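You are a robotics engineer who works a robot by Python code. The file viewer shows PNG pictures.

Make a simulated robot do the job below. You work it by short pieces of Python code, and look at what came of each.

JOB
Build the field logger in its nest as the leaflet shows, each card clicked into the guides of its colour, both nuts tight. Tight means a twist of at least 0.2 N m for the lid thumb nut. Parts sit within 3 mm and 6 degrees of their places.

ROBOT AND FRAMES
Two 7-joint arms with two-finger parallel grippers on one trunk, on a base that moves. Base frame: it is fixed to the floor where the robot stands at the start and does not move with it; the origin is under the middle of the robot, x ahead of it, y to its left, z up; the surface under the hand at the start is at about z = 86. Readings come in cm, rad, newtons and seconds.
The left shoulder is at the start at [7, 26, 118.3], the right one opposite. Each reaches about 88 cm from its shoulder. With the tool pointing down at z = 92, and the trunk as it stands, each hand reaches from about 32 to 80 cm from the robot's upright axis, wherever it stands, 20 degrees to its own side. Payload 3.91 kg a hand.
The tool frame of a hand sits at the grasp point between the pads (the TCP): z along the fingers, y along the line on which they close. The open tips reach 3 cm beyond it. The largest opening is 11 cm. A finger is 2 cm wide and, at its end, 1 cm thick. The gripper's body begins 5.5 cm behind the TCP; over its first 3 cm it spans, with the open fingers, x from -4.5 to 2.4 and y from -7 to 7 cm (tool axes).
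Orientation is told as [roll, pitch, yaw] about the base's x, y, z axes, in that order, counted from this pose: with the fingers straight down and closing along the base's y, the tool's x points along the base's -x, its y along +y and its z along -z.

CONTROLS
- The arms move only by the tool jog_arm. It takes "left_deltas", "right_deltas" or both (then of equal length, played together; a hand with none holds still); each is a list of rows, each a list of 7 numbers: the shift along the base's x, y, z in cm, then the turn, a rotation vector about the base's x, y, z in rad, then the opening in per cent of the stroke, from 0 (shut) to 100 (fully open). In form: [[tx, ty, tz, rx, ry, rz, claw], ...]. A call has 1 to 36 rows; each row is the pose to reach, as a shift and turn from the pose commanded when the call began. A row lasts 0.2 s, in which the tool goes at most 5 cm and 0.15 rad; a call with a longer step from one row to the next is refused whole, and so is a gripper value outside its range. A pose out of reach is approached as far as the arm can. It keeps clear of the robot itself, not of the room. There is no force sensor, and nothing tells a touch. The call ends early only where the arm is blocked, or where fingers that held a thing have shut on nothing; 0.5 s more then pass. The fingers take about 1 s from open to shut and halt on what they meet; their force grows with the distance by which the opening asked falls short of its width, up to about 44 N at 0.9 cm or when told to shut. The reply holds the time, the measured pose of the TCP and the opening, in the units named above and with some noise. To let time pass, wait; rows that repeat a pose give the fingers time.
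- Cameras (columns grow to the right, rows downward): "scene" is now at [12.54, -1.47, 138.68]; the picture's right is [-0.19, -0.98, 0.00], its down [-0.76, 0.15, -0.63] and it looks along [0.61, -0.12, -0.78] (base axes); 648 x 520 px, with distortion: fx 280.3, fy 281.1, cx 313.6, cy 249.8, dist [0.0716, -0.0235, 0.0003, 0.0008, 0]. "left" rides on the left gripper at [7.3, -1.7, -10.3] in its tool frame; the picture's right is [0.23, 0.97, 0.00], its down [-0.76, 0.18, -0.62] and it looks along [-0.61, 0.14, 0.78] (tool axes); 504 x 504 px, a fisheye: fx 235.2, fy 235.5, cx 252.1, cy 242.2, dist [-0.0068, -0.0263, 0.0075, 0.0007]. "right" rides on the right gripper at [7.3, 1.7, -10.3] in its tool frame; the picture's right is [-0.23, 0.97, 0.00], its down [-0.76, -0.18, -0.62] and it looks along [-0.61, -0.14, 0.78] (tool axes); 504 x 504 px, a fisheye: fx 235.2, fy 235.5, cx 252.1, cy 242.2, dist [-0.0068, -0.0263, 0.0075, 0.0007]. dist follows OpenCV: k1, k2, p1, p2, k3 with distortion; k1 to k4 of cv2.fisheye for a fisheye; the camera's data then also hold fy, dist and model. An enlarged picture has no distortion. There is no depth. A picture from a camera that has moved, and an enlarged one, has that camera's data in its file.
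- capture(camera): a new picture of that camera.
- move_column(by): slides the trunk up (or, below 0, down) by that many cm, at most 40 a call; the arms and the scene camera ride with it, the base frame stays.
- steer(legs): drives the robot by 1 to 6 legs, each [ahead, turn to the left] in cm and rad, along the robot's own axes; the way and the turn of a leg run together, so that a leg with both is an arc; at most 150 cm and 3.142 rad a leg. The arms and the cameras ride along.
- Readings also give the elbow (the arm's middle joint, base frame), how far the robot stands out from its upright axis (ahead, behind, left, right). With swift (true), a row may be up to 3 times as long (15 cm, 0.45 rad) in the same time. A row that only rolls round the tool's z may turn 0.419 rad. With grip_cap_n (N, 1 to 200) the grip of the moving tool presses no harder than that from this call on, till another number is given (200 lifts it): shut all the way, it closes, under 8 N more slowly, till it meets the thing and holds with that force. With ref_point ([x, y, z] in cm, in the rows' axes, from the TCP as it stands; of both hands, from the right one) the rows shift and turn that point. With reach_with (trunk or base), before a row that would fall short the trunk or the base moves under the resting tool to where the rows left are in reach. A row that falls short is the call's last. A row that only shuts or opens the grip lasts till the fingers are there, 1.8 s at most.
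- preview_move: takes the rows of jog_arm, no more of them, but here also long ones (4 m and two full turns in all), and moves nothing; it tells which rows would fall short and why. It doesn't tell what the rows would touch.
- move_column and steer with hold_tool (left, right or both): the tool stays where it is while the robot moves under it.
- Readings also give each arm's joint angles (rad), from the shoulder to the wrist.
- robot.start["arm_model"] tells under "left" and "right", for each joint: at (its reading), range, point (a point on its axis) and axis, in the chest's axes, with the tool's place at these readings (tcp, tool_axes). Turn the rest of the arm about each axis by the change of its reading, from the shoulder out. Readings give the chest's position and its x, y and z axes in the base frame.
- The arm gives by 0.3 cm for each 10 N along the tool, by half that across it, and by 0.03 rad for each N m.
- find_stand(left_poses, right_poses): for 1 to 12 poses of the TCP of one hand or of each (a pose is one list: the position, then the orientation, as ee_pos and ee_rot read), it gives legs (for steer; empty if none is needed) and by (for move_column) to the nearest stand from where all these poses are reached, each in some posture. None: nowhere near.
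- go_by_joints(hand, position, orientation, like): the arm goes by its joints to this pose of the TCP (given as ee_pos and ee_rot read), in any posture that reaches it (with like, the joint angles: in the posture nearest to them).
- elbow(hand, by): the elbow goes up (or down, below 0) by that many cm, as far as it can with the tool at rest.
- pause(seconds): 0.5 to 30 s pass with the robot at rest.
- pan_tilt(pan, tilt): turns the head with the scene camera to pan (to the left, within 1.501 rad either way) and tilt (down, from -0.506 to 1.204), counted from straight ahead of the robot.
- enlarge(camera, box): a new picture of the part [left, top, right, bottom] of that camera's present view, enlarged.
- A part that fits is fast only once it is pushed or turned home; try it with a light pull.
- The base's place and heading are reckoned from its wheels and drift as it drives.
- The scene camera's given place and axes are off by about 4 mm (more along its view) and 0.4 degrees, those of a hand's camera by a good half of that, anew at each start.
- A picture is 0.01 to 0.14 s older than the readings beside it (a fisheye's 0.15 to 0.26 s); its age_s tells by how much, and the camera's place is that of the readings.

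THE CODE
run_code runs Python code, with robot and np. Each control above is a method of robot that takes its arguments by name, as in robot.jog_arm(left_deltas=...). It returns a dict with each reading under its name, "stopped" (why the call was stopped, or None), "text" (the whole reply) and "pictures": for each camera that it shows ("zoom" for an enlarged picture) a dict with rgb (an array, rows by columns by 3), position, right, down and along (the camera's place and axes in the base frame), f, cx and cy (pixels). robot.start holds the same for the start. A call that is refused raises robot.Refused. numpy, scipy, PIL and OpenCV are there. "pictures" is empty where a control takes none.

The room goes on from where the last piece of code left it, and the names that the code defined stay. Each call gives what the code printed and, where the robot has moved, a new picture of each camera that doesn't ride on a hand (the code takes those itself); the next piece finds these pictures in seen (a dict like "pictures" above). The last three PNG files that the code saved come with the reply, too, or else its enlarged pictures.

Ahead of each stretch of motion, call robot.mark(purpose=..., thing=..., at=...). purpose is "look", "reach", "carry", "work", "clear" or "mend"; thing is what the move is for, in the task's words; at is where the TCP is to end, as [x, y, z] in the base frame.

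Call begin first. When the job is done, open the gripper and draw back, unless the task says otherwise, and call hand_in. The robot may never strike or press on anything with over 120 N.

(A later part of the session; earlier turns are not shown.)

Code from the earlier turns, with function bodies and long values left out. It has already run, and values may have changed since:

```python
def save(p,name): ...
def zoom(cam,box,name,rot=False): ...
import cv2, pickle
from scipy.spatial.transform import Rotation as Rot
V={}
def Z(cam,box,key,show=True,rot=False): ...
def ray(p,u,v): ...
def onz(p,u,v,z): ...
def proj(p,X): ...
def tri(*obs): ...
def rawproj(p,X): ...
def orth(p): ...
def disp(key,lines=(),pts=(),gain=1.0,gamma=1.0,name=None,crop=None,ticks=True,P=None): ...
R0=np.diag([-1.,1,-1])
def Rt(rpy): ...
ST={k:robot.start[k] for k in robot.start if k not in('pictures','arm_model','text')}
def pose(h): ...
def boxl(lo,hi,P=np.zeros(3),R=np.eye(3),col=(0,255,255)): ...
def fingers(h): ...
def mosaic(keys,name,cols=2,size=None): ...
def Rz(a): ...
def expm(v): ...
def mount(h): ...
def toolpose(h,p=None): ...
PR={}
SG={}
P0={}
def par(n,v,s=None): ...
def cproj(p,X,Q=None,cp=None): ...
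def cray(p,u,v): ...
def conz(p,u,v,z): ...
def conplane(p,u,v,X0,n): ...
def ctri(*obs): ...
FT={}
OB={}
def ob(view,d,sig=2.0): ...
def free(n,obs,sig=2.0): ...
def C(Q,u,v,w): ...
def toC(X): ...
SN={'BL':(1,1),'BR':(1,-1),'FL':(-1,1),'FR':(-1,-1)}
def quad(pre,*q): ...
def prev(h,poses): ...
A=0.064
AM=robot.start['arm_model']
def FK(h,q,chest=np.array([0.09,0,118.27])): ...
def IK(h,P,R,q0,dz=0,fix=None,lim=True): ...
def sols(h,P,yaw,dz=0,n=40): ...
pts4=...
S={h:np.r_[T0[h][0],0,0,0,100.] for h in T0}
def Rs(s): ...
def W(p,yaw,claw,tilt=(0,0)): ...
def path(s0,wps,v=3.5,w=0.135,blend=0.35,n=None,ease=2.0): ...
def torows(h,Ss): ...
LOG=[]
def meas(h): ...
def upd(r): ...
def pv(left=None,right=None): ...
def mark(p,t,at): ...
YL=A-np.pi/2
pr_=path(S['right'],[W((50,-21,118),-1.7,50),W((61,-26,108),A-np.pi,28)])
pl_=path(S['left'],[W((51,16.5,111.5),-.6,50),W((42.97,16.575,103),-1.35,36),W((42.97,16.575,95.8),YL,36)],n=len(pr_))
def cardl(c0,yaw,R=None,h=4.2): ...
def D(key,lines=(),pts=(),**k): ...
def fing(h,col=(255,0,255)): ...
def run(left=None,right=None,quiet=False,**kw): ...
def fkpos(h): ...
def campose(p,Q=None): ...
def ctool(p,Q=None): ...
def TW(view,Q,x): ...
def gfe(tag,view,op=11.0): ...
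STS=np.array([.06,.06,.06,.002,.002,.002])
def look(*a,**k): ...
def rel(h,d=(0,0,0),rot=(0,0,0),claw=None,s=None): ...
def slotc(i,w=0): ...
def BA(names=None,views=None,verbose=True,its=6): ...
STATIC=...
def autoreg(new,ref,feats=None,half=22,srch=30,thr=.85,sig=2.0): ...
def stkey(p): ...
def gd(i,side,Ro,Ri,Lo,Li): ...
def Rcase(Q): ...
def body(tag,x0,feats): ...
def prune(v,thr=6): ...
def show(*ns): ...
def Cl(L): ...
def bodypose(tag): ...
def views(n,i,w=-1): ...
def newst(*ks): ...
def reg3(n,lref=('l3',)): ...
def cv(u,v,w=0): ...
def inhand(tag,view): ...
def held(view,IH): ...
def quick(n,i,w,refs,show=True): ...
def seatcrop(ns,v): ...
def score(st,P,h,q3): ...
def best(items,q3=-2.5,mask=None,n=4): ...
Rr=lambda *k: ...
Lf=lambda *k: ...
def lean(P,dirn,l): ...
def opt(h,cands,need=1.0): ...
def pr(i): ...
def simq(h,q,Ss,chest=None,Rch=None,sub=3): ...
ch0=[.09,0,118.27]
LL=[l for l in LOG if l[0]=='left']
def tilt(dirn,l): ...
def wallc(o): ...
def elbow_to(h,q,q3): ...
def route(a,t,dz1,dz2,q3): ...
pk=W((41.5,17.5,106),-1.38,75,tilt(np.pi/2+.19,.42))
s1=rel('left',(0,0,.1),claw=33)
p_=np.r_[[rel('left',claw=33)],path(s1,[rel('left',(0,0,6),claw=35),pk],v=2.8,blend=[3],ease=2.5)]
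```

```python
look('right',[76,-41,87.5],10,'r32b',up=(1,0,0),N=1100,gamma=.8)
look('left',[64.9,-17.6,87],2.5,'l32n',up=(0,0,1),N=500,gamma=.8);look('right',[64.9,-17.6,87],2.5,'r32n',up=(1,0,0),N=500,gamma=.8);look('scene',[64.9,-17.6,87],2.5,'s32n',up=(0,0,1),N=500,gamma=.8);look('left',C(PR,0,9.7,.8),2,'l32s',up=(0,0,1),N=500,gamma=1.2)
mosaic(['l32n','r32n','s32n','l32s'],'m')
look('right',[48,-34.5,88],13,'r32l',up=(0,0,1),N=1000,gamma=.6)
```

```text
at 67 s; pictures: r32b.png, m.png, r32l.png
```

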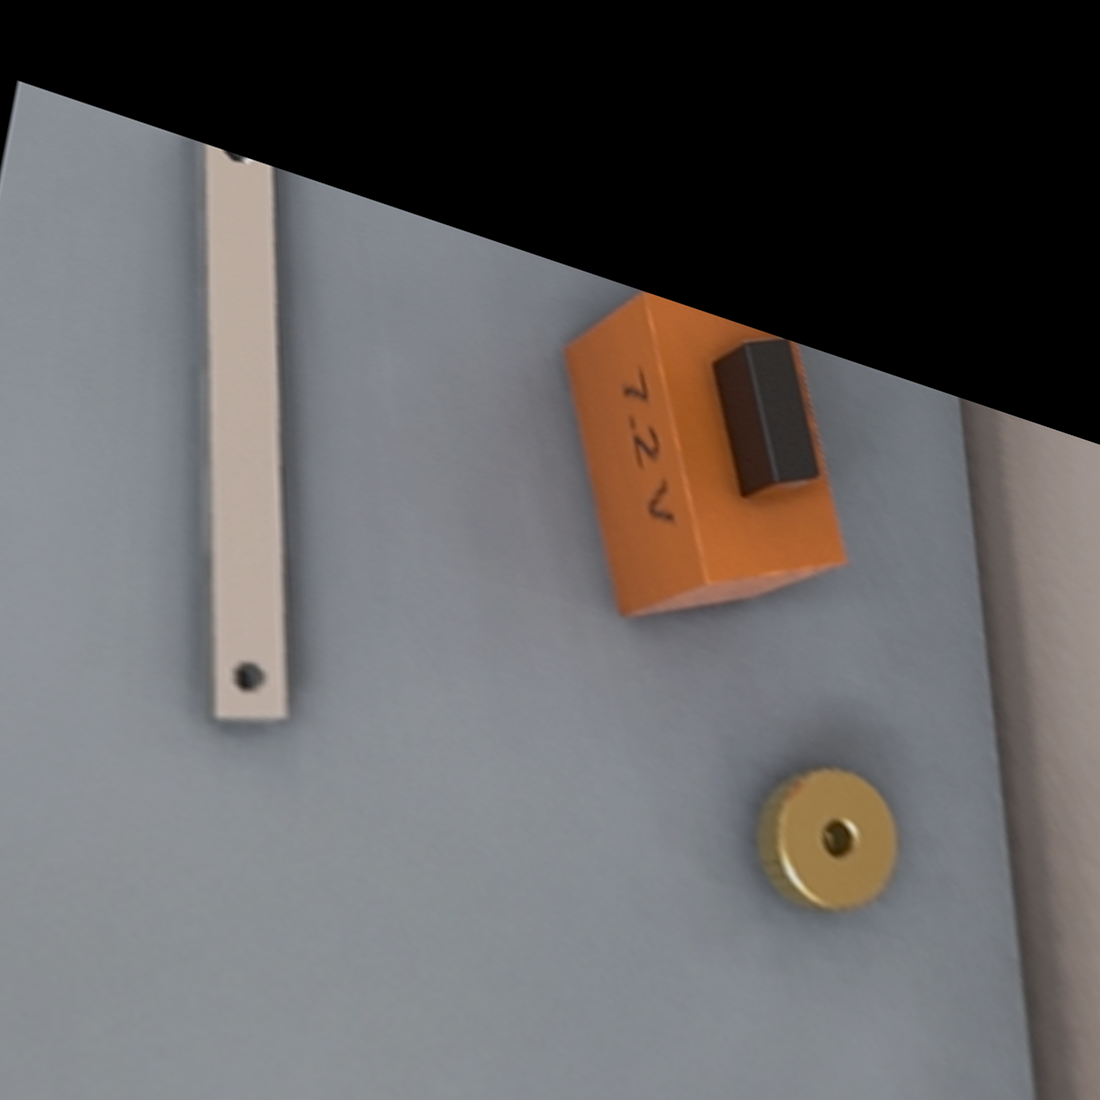

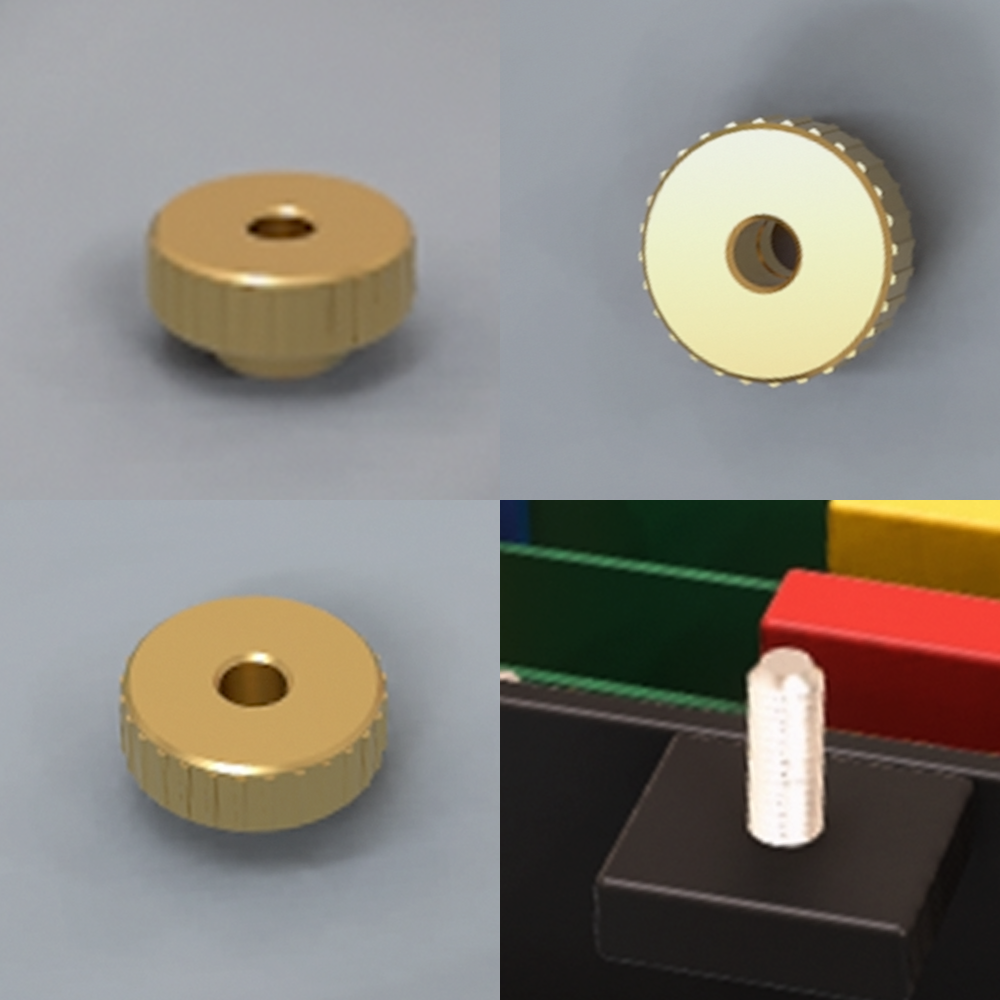

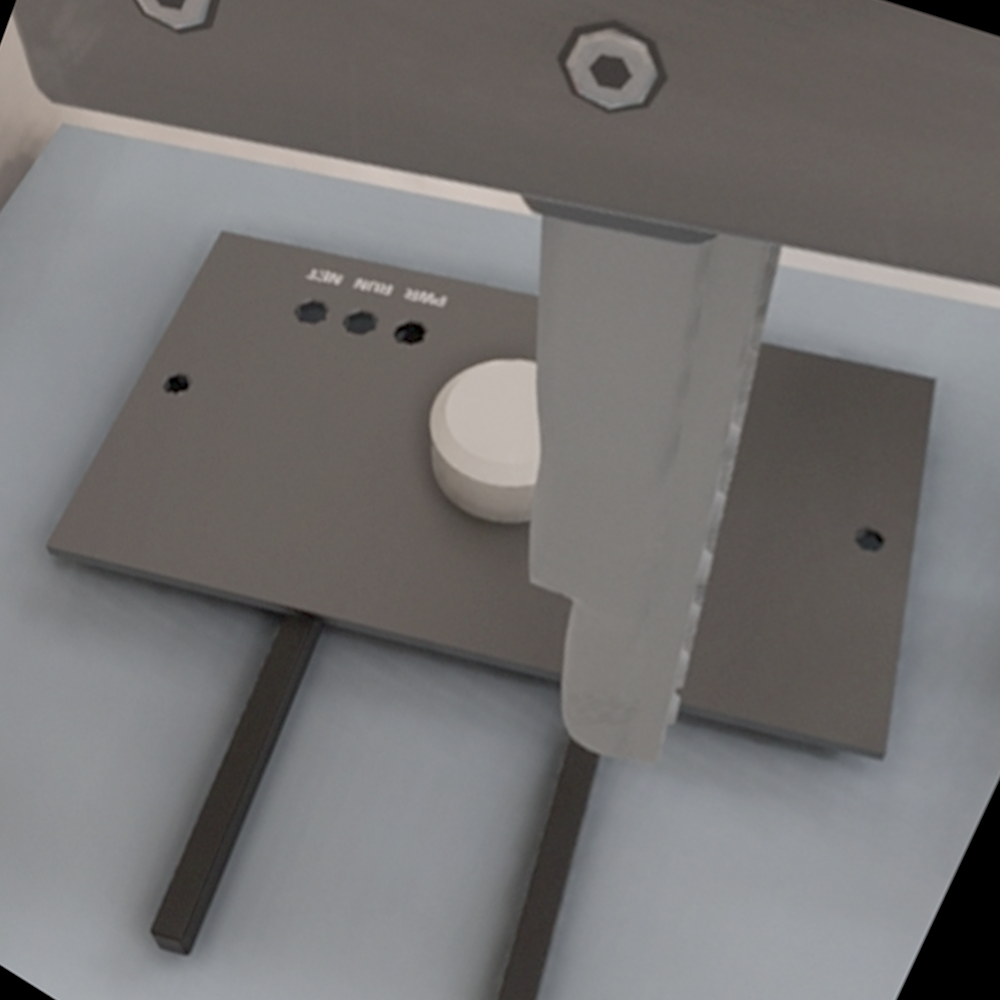

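```python
for k in V:
    if k[1:3]=='32':V[k]['sk']='st_%s32'%k[0]
for c in'lrs':par('st_%s32'%c,np.zeros(6),STS*[1.5,1.5,1.5,1.2,1.2,2])
def obj(tag,x0,feats):
    par(tag,x0)
    for n,f in feats.items():FT[tag+n]=lambda Q,f=f:Q[tag][:3]+Rz(Q[tag][3])@np.array(f(Q))
par('bard',[4.85,5.55,.6]);par('batd',[2.7,1.5,3.5,1.3,.45,1.2]);par('lidd',[5.95,10.75])
BF={'H0':lambda Q:[-Q['bard'][0],0,0],'H1':lambda Q:[Q['bard'][0],0,0],**{n:(lambda Q,a=a,b=b:[a*Q['bard'][1],b*Q['bard'][2],0]) for n,(a,b) in SN.items()}}
obj('bar',[78.3,-35.4,86.85,.054],BF)
BT={}
for n,(a,b) in SN.items():
    BT[n+'t']=lambda Q,a=a,b=b:[a*Q['batd'][0],b*Q['batd'][1],0];BT[n+'b']=lambda Q,a=a,b=b:[a*Q['batd'][0],b*Q['batd'][1],-Q['batd'][2]]
    BT['T'+n+'t']=lambda Q,a=a,b=b:[a*Q['batd'][3],b*Q['batd'][4],Q['batd'][5]];BT['T'+n+'b']=lambda Q,a=a,b=b:[a*Q['batd'][3],b*Q['batd'][4],0]
obj('bat',[78.1,-44,89.6,.21],BT)
LF={**{n:(lambda Q,a=a,b=b:[a*Q['lidd'][0],b*Q['lidd'][1],0]) for n,(a,b) in SN.items()},'HL':lambda Q:[0,Q['stud'][0],0],'HR':lambda Q:[0,-Q['stud'][0],0],**{'P%d'%i:(lambda Q,i=i:[Q['hole'][0],Q['hole'][1]-i*Q['hole'][2],0]) for i in range(3)}}
obj('lid',[46.2,-34.6,87.7,.064],LF)
for n in[n for n in PR if n.startswith('p_lid')]:PR.pop(n)
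for n,o in pts4.items():
    if n!='nutB':
        for v,u,w in o:ob(v,{n:(u,w)},3)
free('nutB',pts4['nutB']+[('r32b',840,837)]);free('nutA',[('l32n',281,223),('r32n',264,253),('s32n',253,178),('s_c',885,66)],3)
ob('r32b',{'barH0':(249,677),'barFL':(215,718),'barFR':(289,716),'batFLt':(707,584),'batFRt':(847,562),'batFLb':(622,616),'batBLb':(565,349),'batTBLt':(747,342),'batTBRt':(788,339),'batTFLt':(778,483),'batTFRt':(819,475),'batTFLb':(743,497),'batTBLb':(713,364)})
ob('s_r',{'barFL':(343,612),'barFR':(399,626),'barBL':(261,226),'barBR':(314,240),'batFLt':(750,537),'batFRt':(865,548),'batTBLt':(754,355),'batTBRt':(789,358),'batTFLt':(797,446),'batTFRt':(832,450),'batTBLb':(726,395),'batTFLb':(768,484),'batTFRb':(804,487)})
ob('r32l',{'lidFR':(222,232),'lidFL':(936,379),'lidBR':(47,548),'lidBL':(885,753),'lidHR':(177,384),'lidHL':(870,539),'lidP0':(410,332),'lidP1':(360,322),'lidP2':(311,312)})
ob('l32',{'studL':(404,632),'studR':(591,233),'cBL':(112,637),'cFL':(755,713),'cBR':(353,291),'cFR':(820,330),'h0':(698,457),'h1':(706,430),'h2':(713,404),'postR':(400,423),'nBL':(71,857),'nFL':(788,951),'nFR':(845,477),'lidFL':(928,411),'lidP0':(867,227),'lidP1':(869,212),'lidP2':(870,198),'lidHR':(779,168),'knobTop':(757,205),**quad('pb',(661,467),(686,387),(733,473),(751,392))})
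STATIC|={'postL','postR'}
PR['st_r32']=PR['st_right_10.9'].copy()
autoreg('s32','s_c');prune('s32');autoreg('r32','r1',srch=40);prune('r32',8)
use=[v for v in set(k[0] for k in OB) if not(v[1:].isdigit() and 3<int(v[1:])<32)]
BA(None,use,verbose=['l32','r32','s32','r32b','r32l','s_r','l_r','r_r','l32n','r32n'],its=12)
show('scene','left','right','case','bar','bard','bat','batd','lid','lidd','p_knobTop','p_nutA','p_nutB','stud','hole','post','pock','pockw','p_p1top','p_p2top','p_p3top','p_p1h','p_p2h','p_p3h','p_prFRb','tip')
print('pocket floor',toC(ctri(('s32',857,394),('l4',560,343))[0]),[toC(conplane('s32',857,394,C(PR,5.0,0,0),cv(1,0))),toC(conplane('l4',500,347,C(PR,0,-7.44,0),cv(0,1)))])
```

```text
auto s32 19 / 34
auto r32 16 / 23
s_r 20 rms 2.0 []; r_r 4 rms 1.1 []; l_r 5 rms 1.3 []; r32b 14 rms 1.3 []; l32n 1 rms 0.2 []; r32n 1 rms 0.9 []; r32l 9 rms 1.1 []; l32 23 rms 1.8 [('cBR', [4.1, 1.8])]; s32 19 rms 1.5 [('piFR', [4.6, -0.7])]; r32 15 rms 1.7 []; 
scene [0.0999, -0.1569, -0.023, -0.0066, -0.0016, -0.0031] +- [0.077, 0.078, 0.093, 0.002, 0.002, 0.002]
left [0.0466, -0.0742, 0.0859, -0.0022, 0.0042, -0.0004] +- [0.018, 0.037, 0.061, 0.001, 0.001, 0.001]
right [-0.1352, -0.0272, -0.1337, -0.0011, -0.0025, 0.0006] +- [0.018, 0.037, 0.064, 0.001, 0.001, 0.001]
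case [47.6019, -8.4039, 92.7428, 0.0648] +- [0.03, 0.03, 0.064, 0.001]
bar [78.3176, -35.2915, 86.7827, 0.053] +- [0.076, 0.065, 0.088, 0.004]
bard [4.8637, 5.5621, 0.6298] +- [0.031, 0.03, 0.017]
bat [78.1111, -43.8567, 89.5886, 0.2169] +- [0.081, 0.077, 0.092, 0.005]
batd [2.6933, 1.4757, 3.5112, 1.2587, 0.4343, 1.2304] +- [0.016, 0.018, 0.034, 0.013, 0.014, 0.027]
lid [46.2606, -34.5271, 87.6165, 0.0654] +- [0.047, 0.05, 0.072, 0.002]
lidd [5.992, 10.7707] +- [0.021, 0.025]
p_knobTop [46.1741, -34.3574, 89.5547] +- [0.078, 0.104, 0.117]
p_nutA [64.988, -17.57, 87.3726] +- [0.048, 0.044, 0.076]
p_nutB [70.9805, -46.9111, 87.3546] +- [0.081, 0.085, 0.102]
stud [9.6904, 1.6398] +- [0.017, 0.022]
hole [-3.589, -3.9931, 1.5035, -1.5456] +- [0.014, 0.018, 0.012, 0.022]
post [3.2992, 7.0883, -2.5956, -0.6827] +- [0.014, 0.021, 0.018, 0.022]
pock [5.3973, -1.0123, -3.7841, -7.8217, -3.5295] +- [0.023, 0.015, 0.015, 0.019, 0.024]
pockw [0.3857] +- [0.012]
p_p1top [57.3044, 19.7858, 91.9799] +- [0.05, 0.047, 0.083]
p_p2top [57.549, 15.7788, 92.0067] +- [0.049, 0.044, 0.082]
p_p3top [57.793, 11.8075, 92.0179] +- [0.048, 0.043, 0.081]
p_p1h [57.2734, 19.7825, 88.3799] +- [0.053, 0.049, 0.088]
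p_p2h [57.5344, 15.788, 88.3757] +- [0.052, 0.046, 0.086]
p_p3h [57.7929, 11.8052, 88.3826] +- [0.057, 0.046, 0.095]
p_prFRb [56.5369, 9.6914, 86.024] +- [0.05, 0.043, 0.087]
tip [0.9788, 5.5762, 2.9707] +- [0.019, 0.023, 0.047]
pocket floor [ 0.255 -4.882 -0.233] [array([ 5.   , -7.453, -5.362]), array([ 1.458, -7.44 , -5.583])]
at 67 s; pictures: none, as the robot has not moved
```

```python
mark('reach','hold-down bar',[78.3,-35.3,89.2])
od0=np.array(ST['robot x, y, heading']);ch_0=np.array(ST['chest position']);Rc0=np.array(ST['chest axes']).T
r=robot.move_column(by=12,hold_tool='left');upd(r);print(r['stopped'],ST['chest position'],ST['left_ee_pos'],ST['right_ee_pos'],ST['stands out'])
r=robot.steer(legs=[[8,0.32]],hold_tool='left');upd(r);print(r['text'])
print(meas('left'),meas('right'))
look('scene',C(PR,0,0,-1),12,'s33',up=(1,0,0),N=1100,gamma=.6)
look('left',C(PR,0,0,-1),11,'l33',up=(0,0,1),N=1000,gamma=.6)
look('right',C(PR,0,0,-1),12,'r33',up=(0,0,1),N=1000,gamma=.6)
```

```text
None [-0.01, -0.03, 130.32] [41.42, 17.7, 105.81] [60.96, -26.1, 120.05] [71.1, 28.4, 58.0, 45.0]
clock: 72.7
left_ee_pos: [41.41, 17.73, 106.09]
left_ee_rot: [-0.004, -0.416, -1.374]
left_opening: 8.14
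left_joint angles: [1.808, 0.389, -1.901, 2.297, -0.836, -0.061, 1.738]
left_elbow: [36.26, 50.3, 138.2]
right_ee_pos: [73.87, -4.34, 119.9]
right_ee_rot: [0.002, -0.003, -2.753]
right_opening: 3.33
right_joint angles: [2.143, 0.347, -2.208, 1.318, -1.311, 0.621, -0.763]
right_elbow: [55.77, -21.39, 148.32]
trunk travel left (down, up): [-81.2, 12.8]
robot x, y, heading: [8.0, 1.14, 0.32]
stands out: [71.2, 28.4, 45.0, 45.0]
chest position: [7.76, 1.27, 130.27]
chest axes: [[0.9489, 0.3155, -0.0002], [-0.3155, 0.9489, 0.0001], [0.0002, 0.0, 1.0]]
head pan, tilt: [-0.194, 0.894]
[ 41.318  17.752 106.021  -0.408  -0.079  -1.373] [ 74.007  -4.256 119.87   -0.001   0.004  -2.752]
at 73 s; pictures: scene, s33.png, l33.png, r33.png
```

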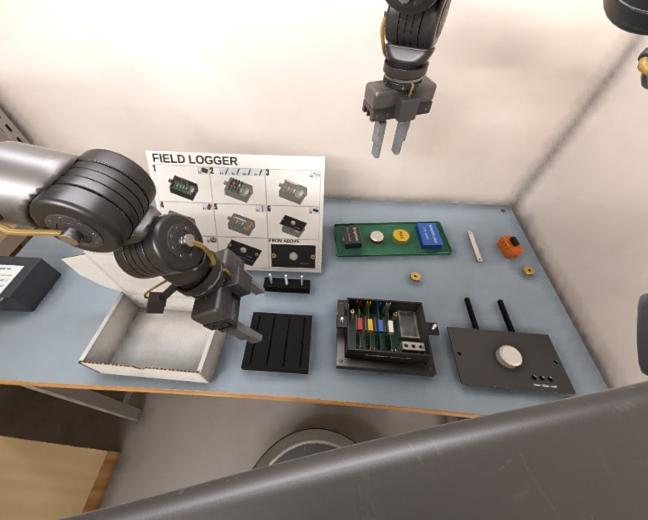

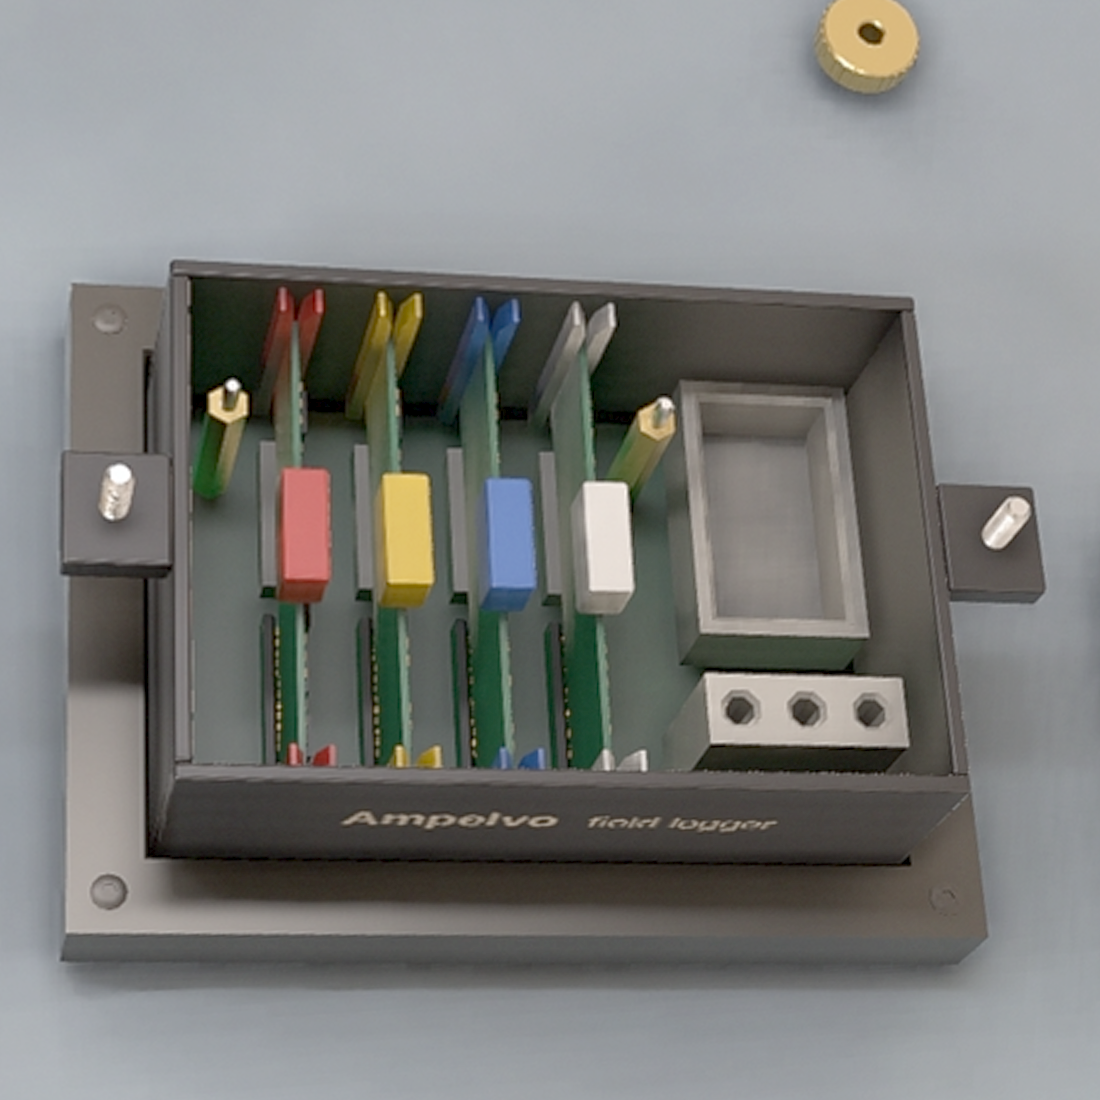

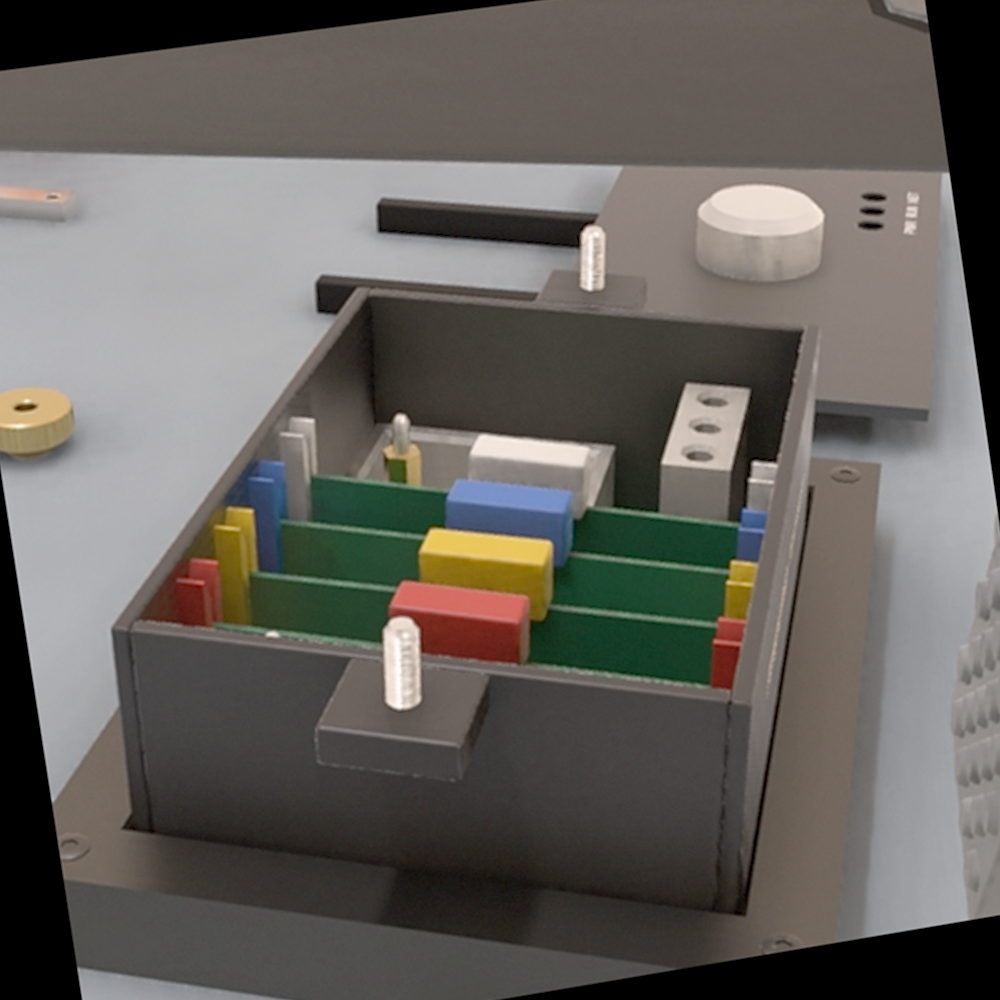

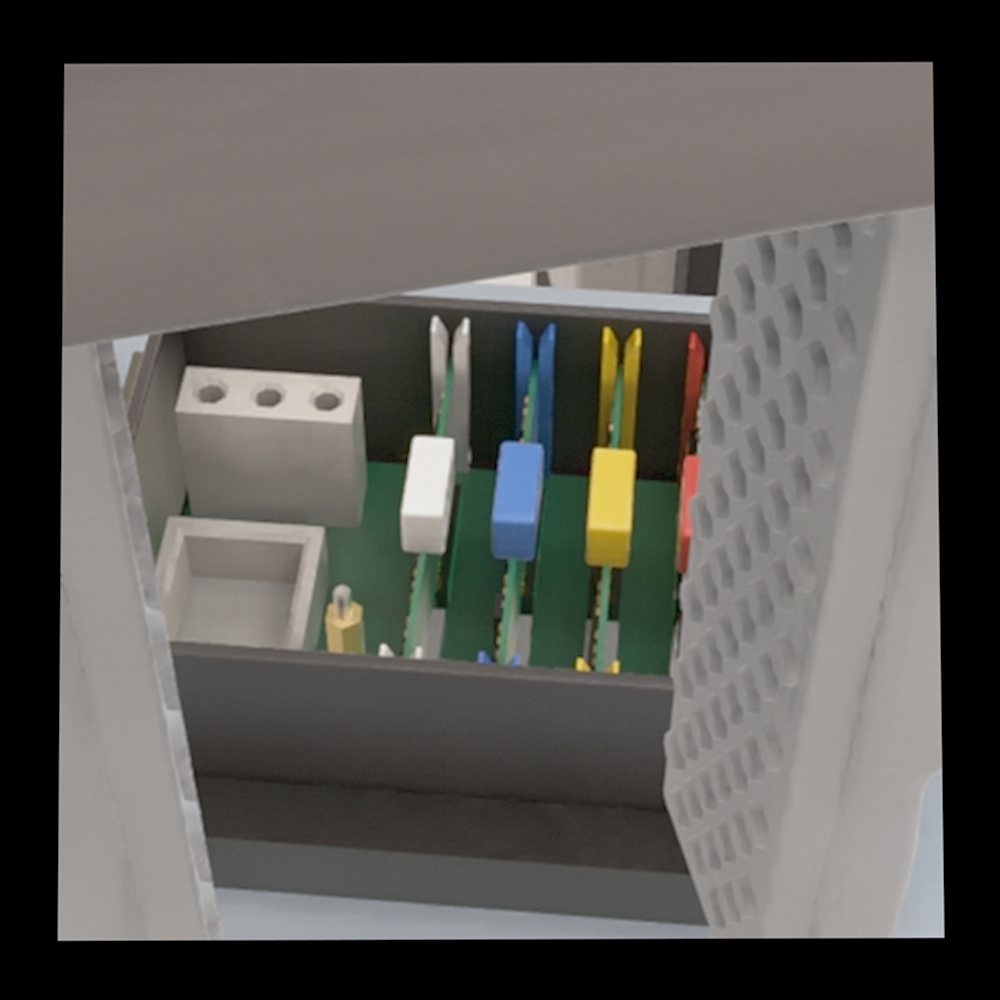

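```python
newst('s33','l33','r33')
for k in('s33','l33','r33'):par('st_'+k,np.zeros(6),STS*[3,3,1.5,1.5,1.5,2.5])
ob('s33',{**quad('c',(172,260),(914,298),(174,779),(970,792)),'studL':(120,473),'studR':(1020,505),'postL':(233,385),'postR':(666,403),'h0':(741,708),'h1':(807,709),'h2':(872,710),**quad('pb',(705,672),(903,677),(708,744),(909,747)),**quad('po',(679,380),(845,388),(696,634),(870,637)),**quad('pi',(696,395),(832,402),(712,619),(851,622)),'nFL':(108,891),'nBL':(109,319),'nFR':(944,901),'nutA':(871,32)})
autoreg('l33','l32');prune('l33',8)
BA(['st'],['s33','l33']);show('st_s33','st_l33')
z=zoom('scene',[215,195,325,275],'a.png');z=zoom('scene',[150,160,270,215],'b.png');z=zoom('scene',[0,245,70,320],'c.png')
S['right']=np.r_[(meas('right')[:3]+np.array(ST['right_ee_pos'])+fkpos('right'))/3,0,0,A-np.pi+ST['robot x, y, heading'][2]-od0[2],28];print(S['right'])
YB=PR['bar'][3]-np.pi
gb=W(np.r_[PR['bar'][:2],91.2],YB,28)
p_=path(S['right'],[rel('right',(0,0,7),s=gb),gb],v=3.5,blend=[6],ease=2.5);pv(right=np.r_[p_,[rel('right',(0,0,-2.1),s=gb)]])
o=simq('right',ST['right_joint angles'],p_);print(wallc(o).min(),o[-1])
```

```text
auto l33 16 / 16
s33 27 rms 2.0 []; l33 16 rms 1.8 []; 
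st_s33 [0.0681, 0.0898, -0.0745, 0.0002, 0.0008, 0.0039] +- [0.095, 0.11, 0.068, 0.002, 0.001, 0.001]
st_l33 [0.0743, 0.1583, -0.0367, -0.0012, 0.0025, 0.0017] +- [0.06, 0.058, 0.057, 0.001, 0.002, 0.002]
[ 73.895  -4.294 119.917   0.      0.     -2.757  28.   ]
every row is in reach
7.068576761373102 [  1.634   0.813  -2.405   1.038  -0.876   0.408  -0.947  57.01  -37.238 129.727   0.308   0.639   0.705   0.   ]
at 73 s; pictures: scene, a.png, b.png, c.png
```

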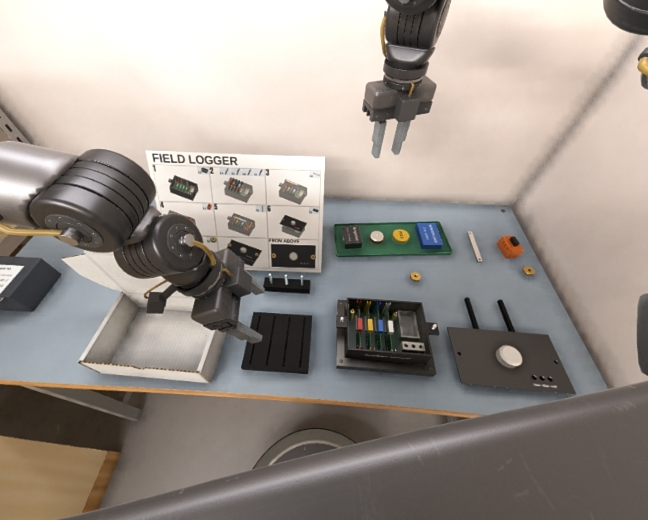

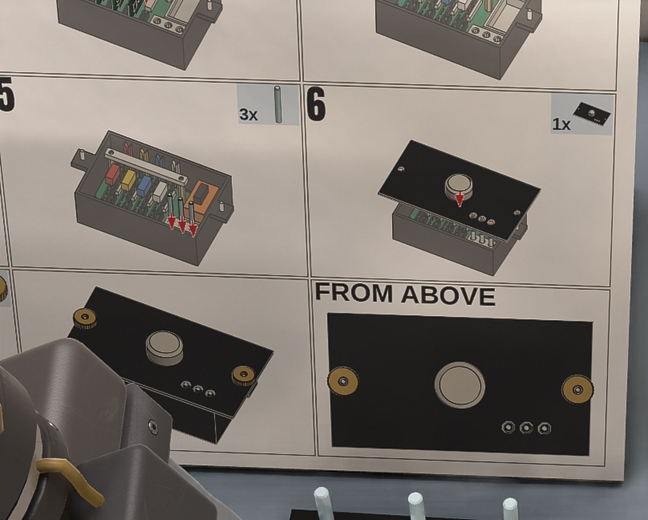

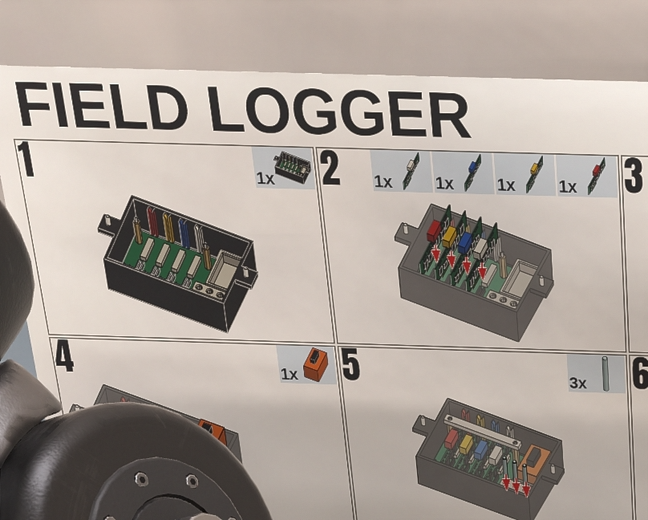

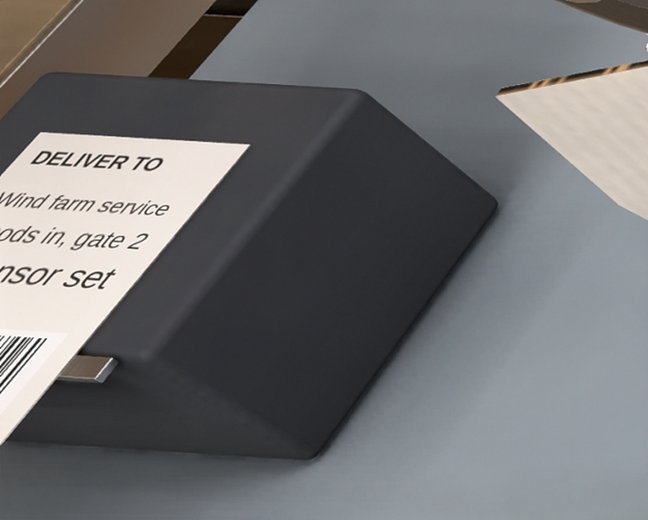

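```python
P,R=ctool('l10')
for uv in[(617,513),(680,511),(712,490),(722,440),(722,375),(762,360),(607,440)]:print(R.T@(conplane('l10',*uv,P+R[:,0]*.95,R[:,0])-P),end=' ')
gb=W(np.r_[FT['barH0'](PR)[:2]+[-.05,-.1],91.0],YB,28)
p_=path(S['right'],[rel('right',(0,1.5,7),s=gb),gb],v=3.5,blend=[6],ease=2.5);pv(right=np.r_[p_,[rel('right',(0,0,-2.1),s=gb)]])
o=simq('right',ST['right_joint angles'],p_);print(wallc(o).min(),o[-1])
assert wallc(o).min()>2
mark('reach','hold-down bar',rel('right',(0,0,-1.9),s=gb))
r=run(right=np.r_[p_,[gb]])
look('right',PR['bar'][:3]+[-1,0,0],8,'r34',up=(-1,0,0.3),N=1100,gamma=.8)
look('scene',[75,-39,88],11,'s34',up=(0,0,1),N=1100,gamma=.8)
look('right',[75,-45,88],7,'r34b',up=(-1,0,0.3),N=900,gamma=.8)
```

```text
[ 0.95  -1.27   3.058] [ 0.95  -1.95   3.116] [ 0.95  -2.291  2.659] [ 0.95  -2.376  1.574] [ 0.95  -2.355  0.355] [ 0.95  -2.702  0.153] [ 0.95  -1.259  1.405] every row is in reach
3.332121015212479 [  1.703   0.947  -2.399   1.319  -0.881   0.241  -0.877  54.575 -41.659 131.137   0.342   0.567   0.749   0.   ]
right t=76.4 n 17 at [ 73.446 -35.507  90.832  -0.004   0.005  -3.082] err [ 0.035  0.142 -0.168 -0.004  0.005  0.007] rd [73.38, -35.61, 90.92] fk [ 73.255 -35.479  90.966] open 3.33 
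   q [1.604, 0.984, -2.185, 1.29, -1.012, 0.175, -0.962] elb [54.04, -42.64, 129.53] out [60.0, 28.4, 45.0, 63.8] chest [7.75, 1.25, 130.32]
at 76 s; pictures: scene, r34.png, s34.png, r34b.png
```

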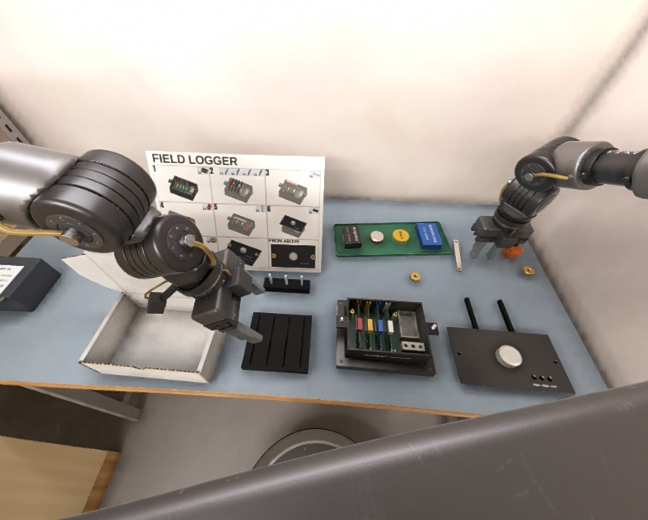

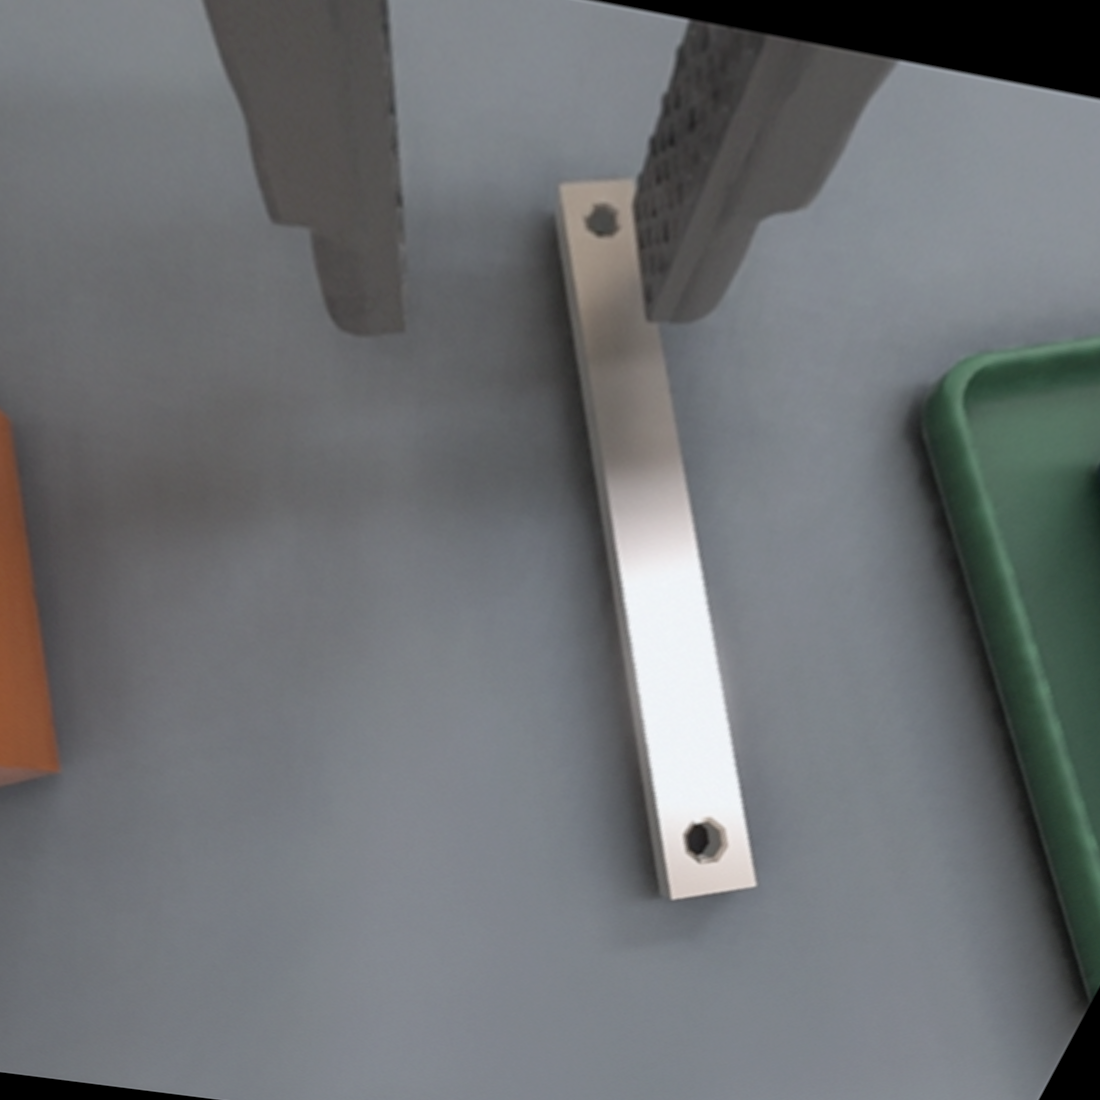

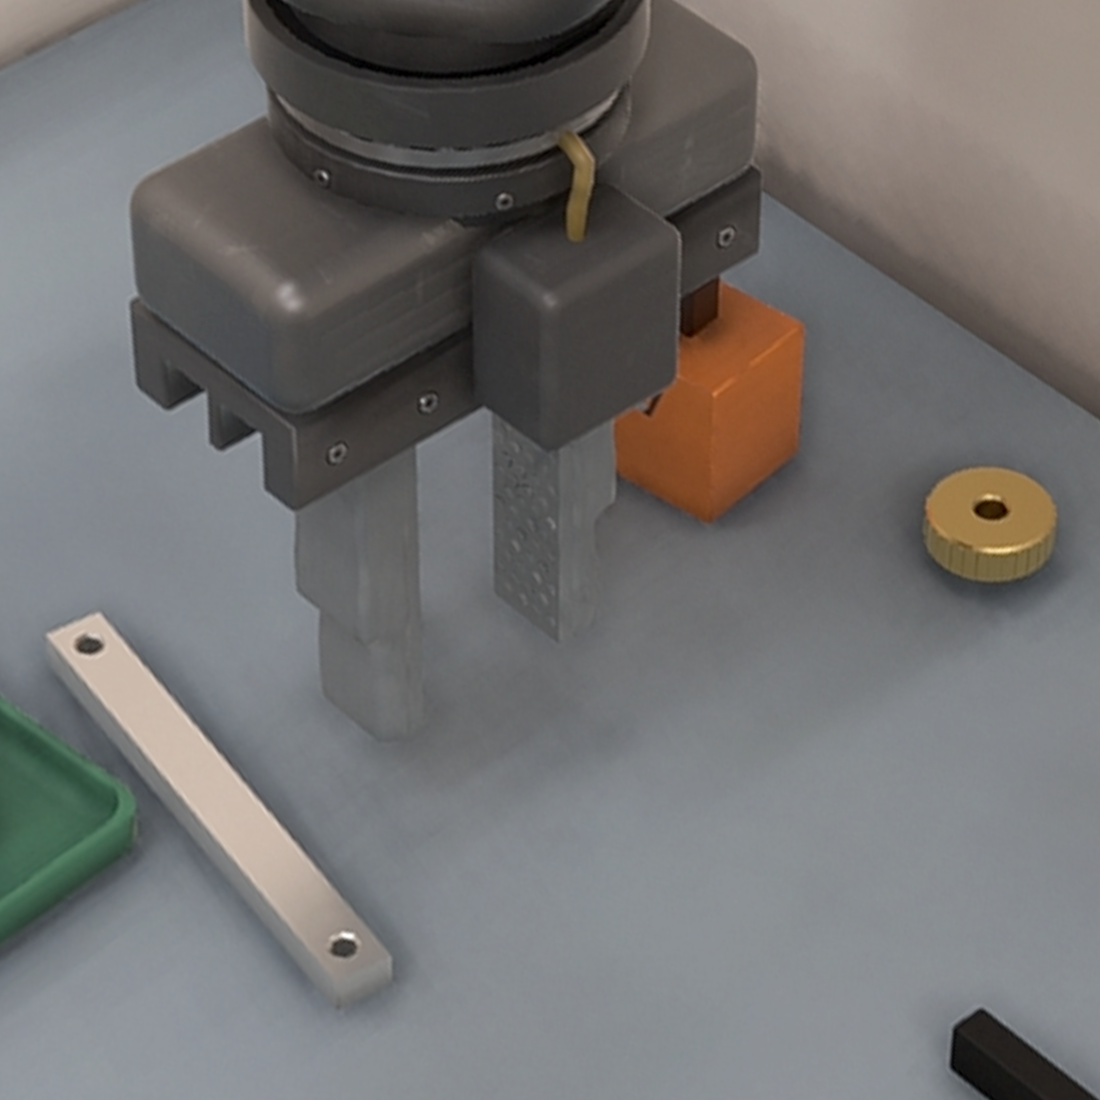

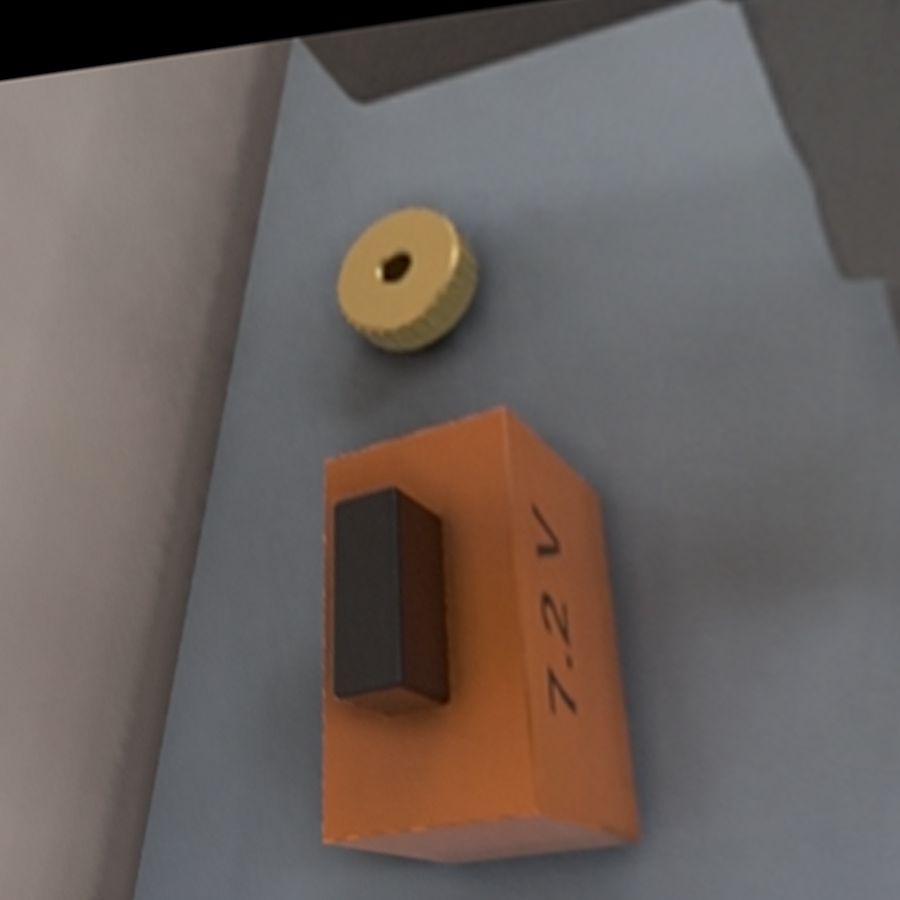

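```python
newst('s34');V['r34']['sk']=V['r34b']['sk']='st_r34'
for k in('s34','r34'):par('st_'+k,np.zeros(6),STS*[3,3,1.5,1.5,1.5,2.5])
P0['st_s34']=PR['st_s33'].copy();SG['st_s34']=STS*.7
obj('bar2',[76,-33,86.8,.12],BF);P0['bar2'][2]=PR['bar'][2];SG['bar2'][2]=.03
ob('r34',{'bar2H0':(602,219),'bar2H1':(706,840),'bar2FR':(559,184),'bar2BR':(671,899),'bar2BL':(757,885),'batBLb':(60,771)})
ob('r34b',{'nutB':(394,267),'batFLt':(505,406),'batFRt':(325,460),'batBRt':(322,844),'batBLt':(536,816),'batBLb':(640,840),'batFLb':(599,492),'batTFLt':(397,488),'batTFRt':(335,502),'batTBRt':(335,698),'batTBLt':(402,685)})
ob('s34',{'bar2H0':(343,943),'bar2H1':(89,645),'bar2BL':(46,635),'bar2BR':(100,613),'nutB':(991,508),'batFLt':(711,392),'batFRt':(805,325),'batFLb':(709,522)})
BA(['st','bar2'],['r34','r34b','s34'],its=15);show('bar2','st_r34','st_s34');P,R=ctool('r34');print(P,Rot.from_matrix(R@R0.T).as_euler('zyx'),FT['bar2H0'](PR),'true-cmd',P-S['right'][:3])
print('tray corner',conz('r34',925,420,86.5),conz('r34',1085,990,86.5))
print('table edge',conz('r34b',295,40,86),conz('r34b',135,890,86))
```

```text
r34 6 rms 6.3 [('bar2H0', [3.7, 7.6]), ('bar2H1', [4.4, -1.6]), ('bar2FR', [2.6, 7.4]), ('bar2BR', [4.7, -2.6]), ('bar2BL', [5.0, -2.6])]; r34b 11 rms 3.2 []; s34 8 rms 83.8 [('bar2H0', [90.9, -148.6]), ('bar2H1', [16.6, -93.7]), ('bar2BL', [13.7, -85.7]), ('bar2BR', [6.9, -92.4]), ('nutB', [-9.5, 9.2]), ('batFLt', [-5.8, 11.6]), ('batFRt', [-10.5, 7.3]), ('batFLb', [-8.4, 11.2])]; 
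bar2 [76.7715, -33.164, 86.6752, 0.1169] +- [0.032, 0.029, 0.028, 0.004]
st_r34 [0.0203, 0.2912, 0.205, 0.0019, -0.0071, 0.0041] +- [0.025, 0.023, 0.032, 0.002, 0.002, 0.003]
st_s34 [0.101, 0.0337, -0.0877, -0.0005, -0.002, -0.0] +- [0.041, 0.041, 0.041, 0.001, 0.001, 0.001]
[ 73.466 -35.216  91.037] [-3.078 -0.002 -0.002] [ 71.941 -33.731  86.675] true-cmd [0.056 0.433 0.037]
tray corner [ 75.168 -28.58   86.5  ] [ 83.868 -27.187  86.5  ]
table edge [ 62.789 -52.297  86.   ] [ 82.408 -51.132  86.   ]
at 76 s; pictures: none, as the robot has not moved
```

```python
r=robot.pause(seconds=1);upd(r);print(ST['clock'],meas('right'))
look('right',[74,-32,86.8],8,'r35',up=(-1,0,0.3),N=1100,gamma=.8)
look('scene',[75,-38,88],12,'s35',up=(0,0,1),N=1100,gamma=.8)
look('right',[75,-45,88],7,'r35b',up=(-1,0,0.3),N=900,gamma=.8)
```

```text
77.4 [ 73.469 -35.46   90.839  -0.004   0.005  -3.081]
at 77 s; pictures: scene, r35.png, s35.png, r35b.png
```

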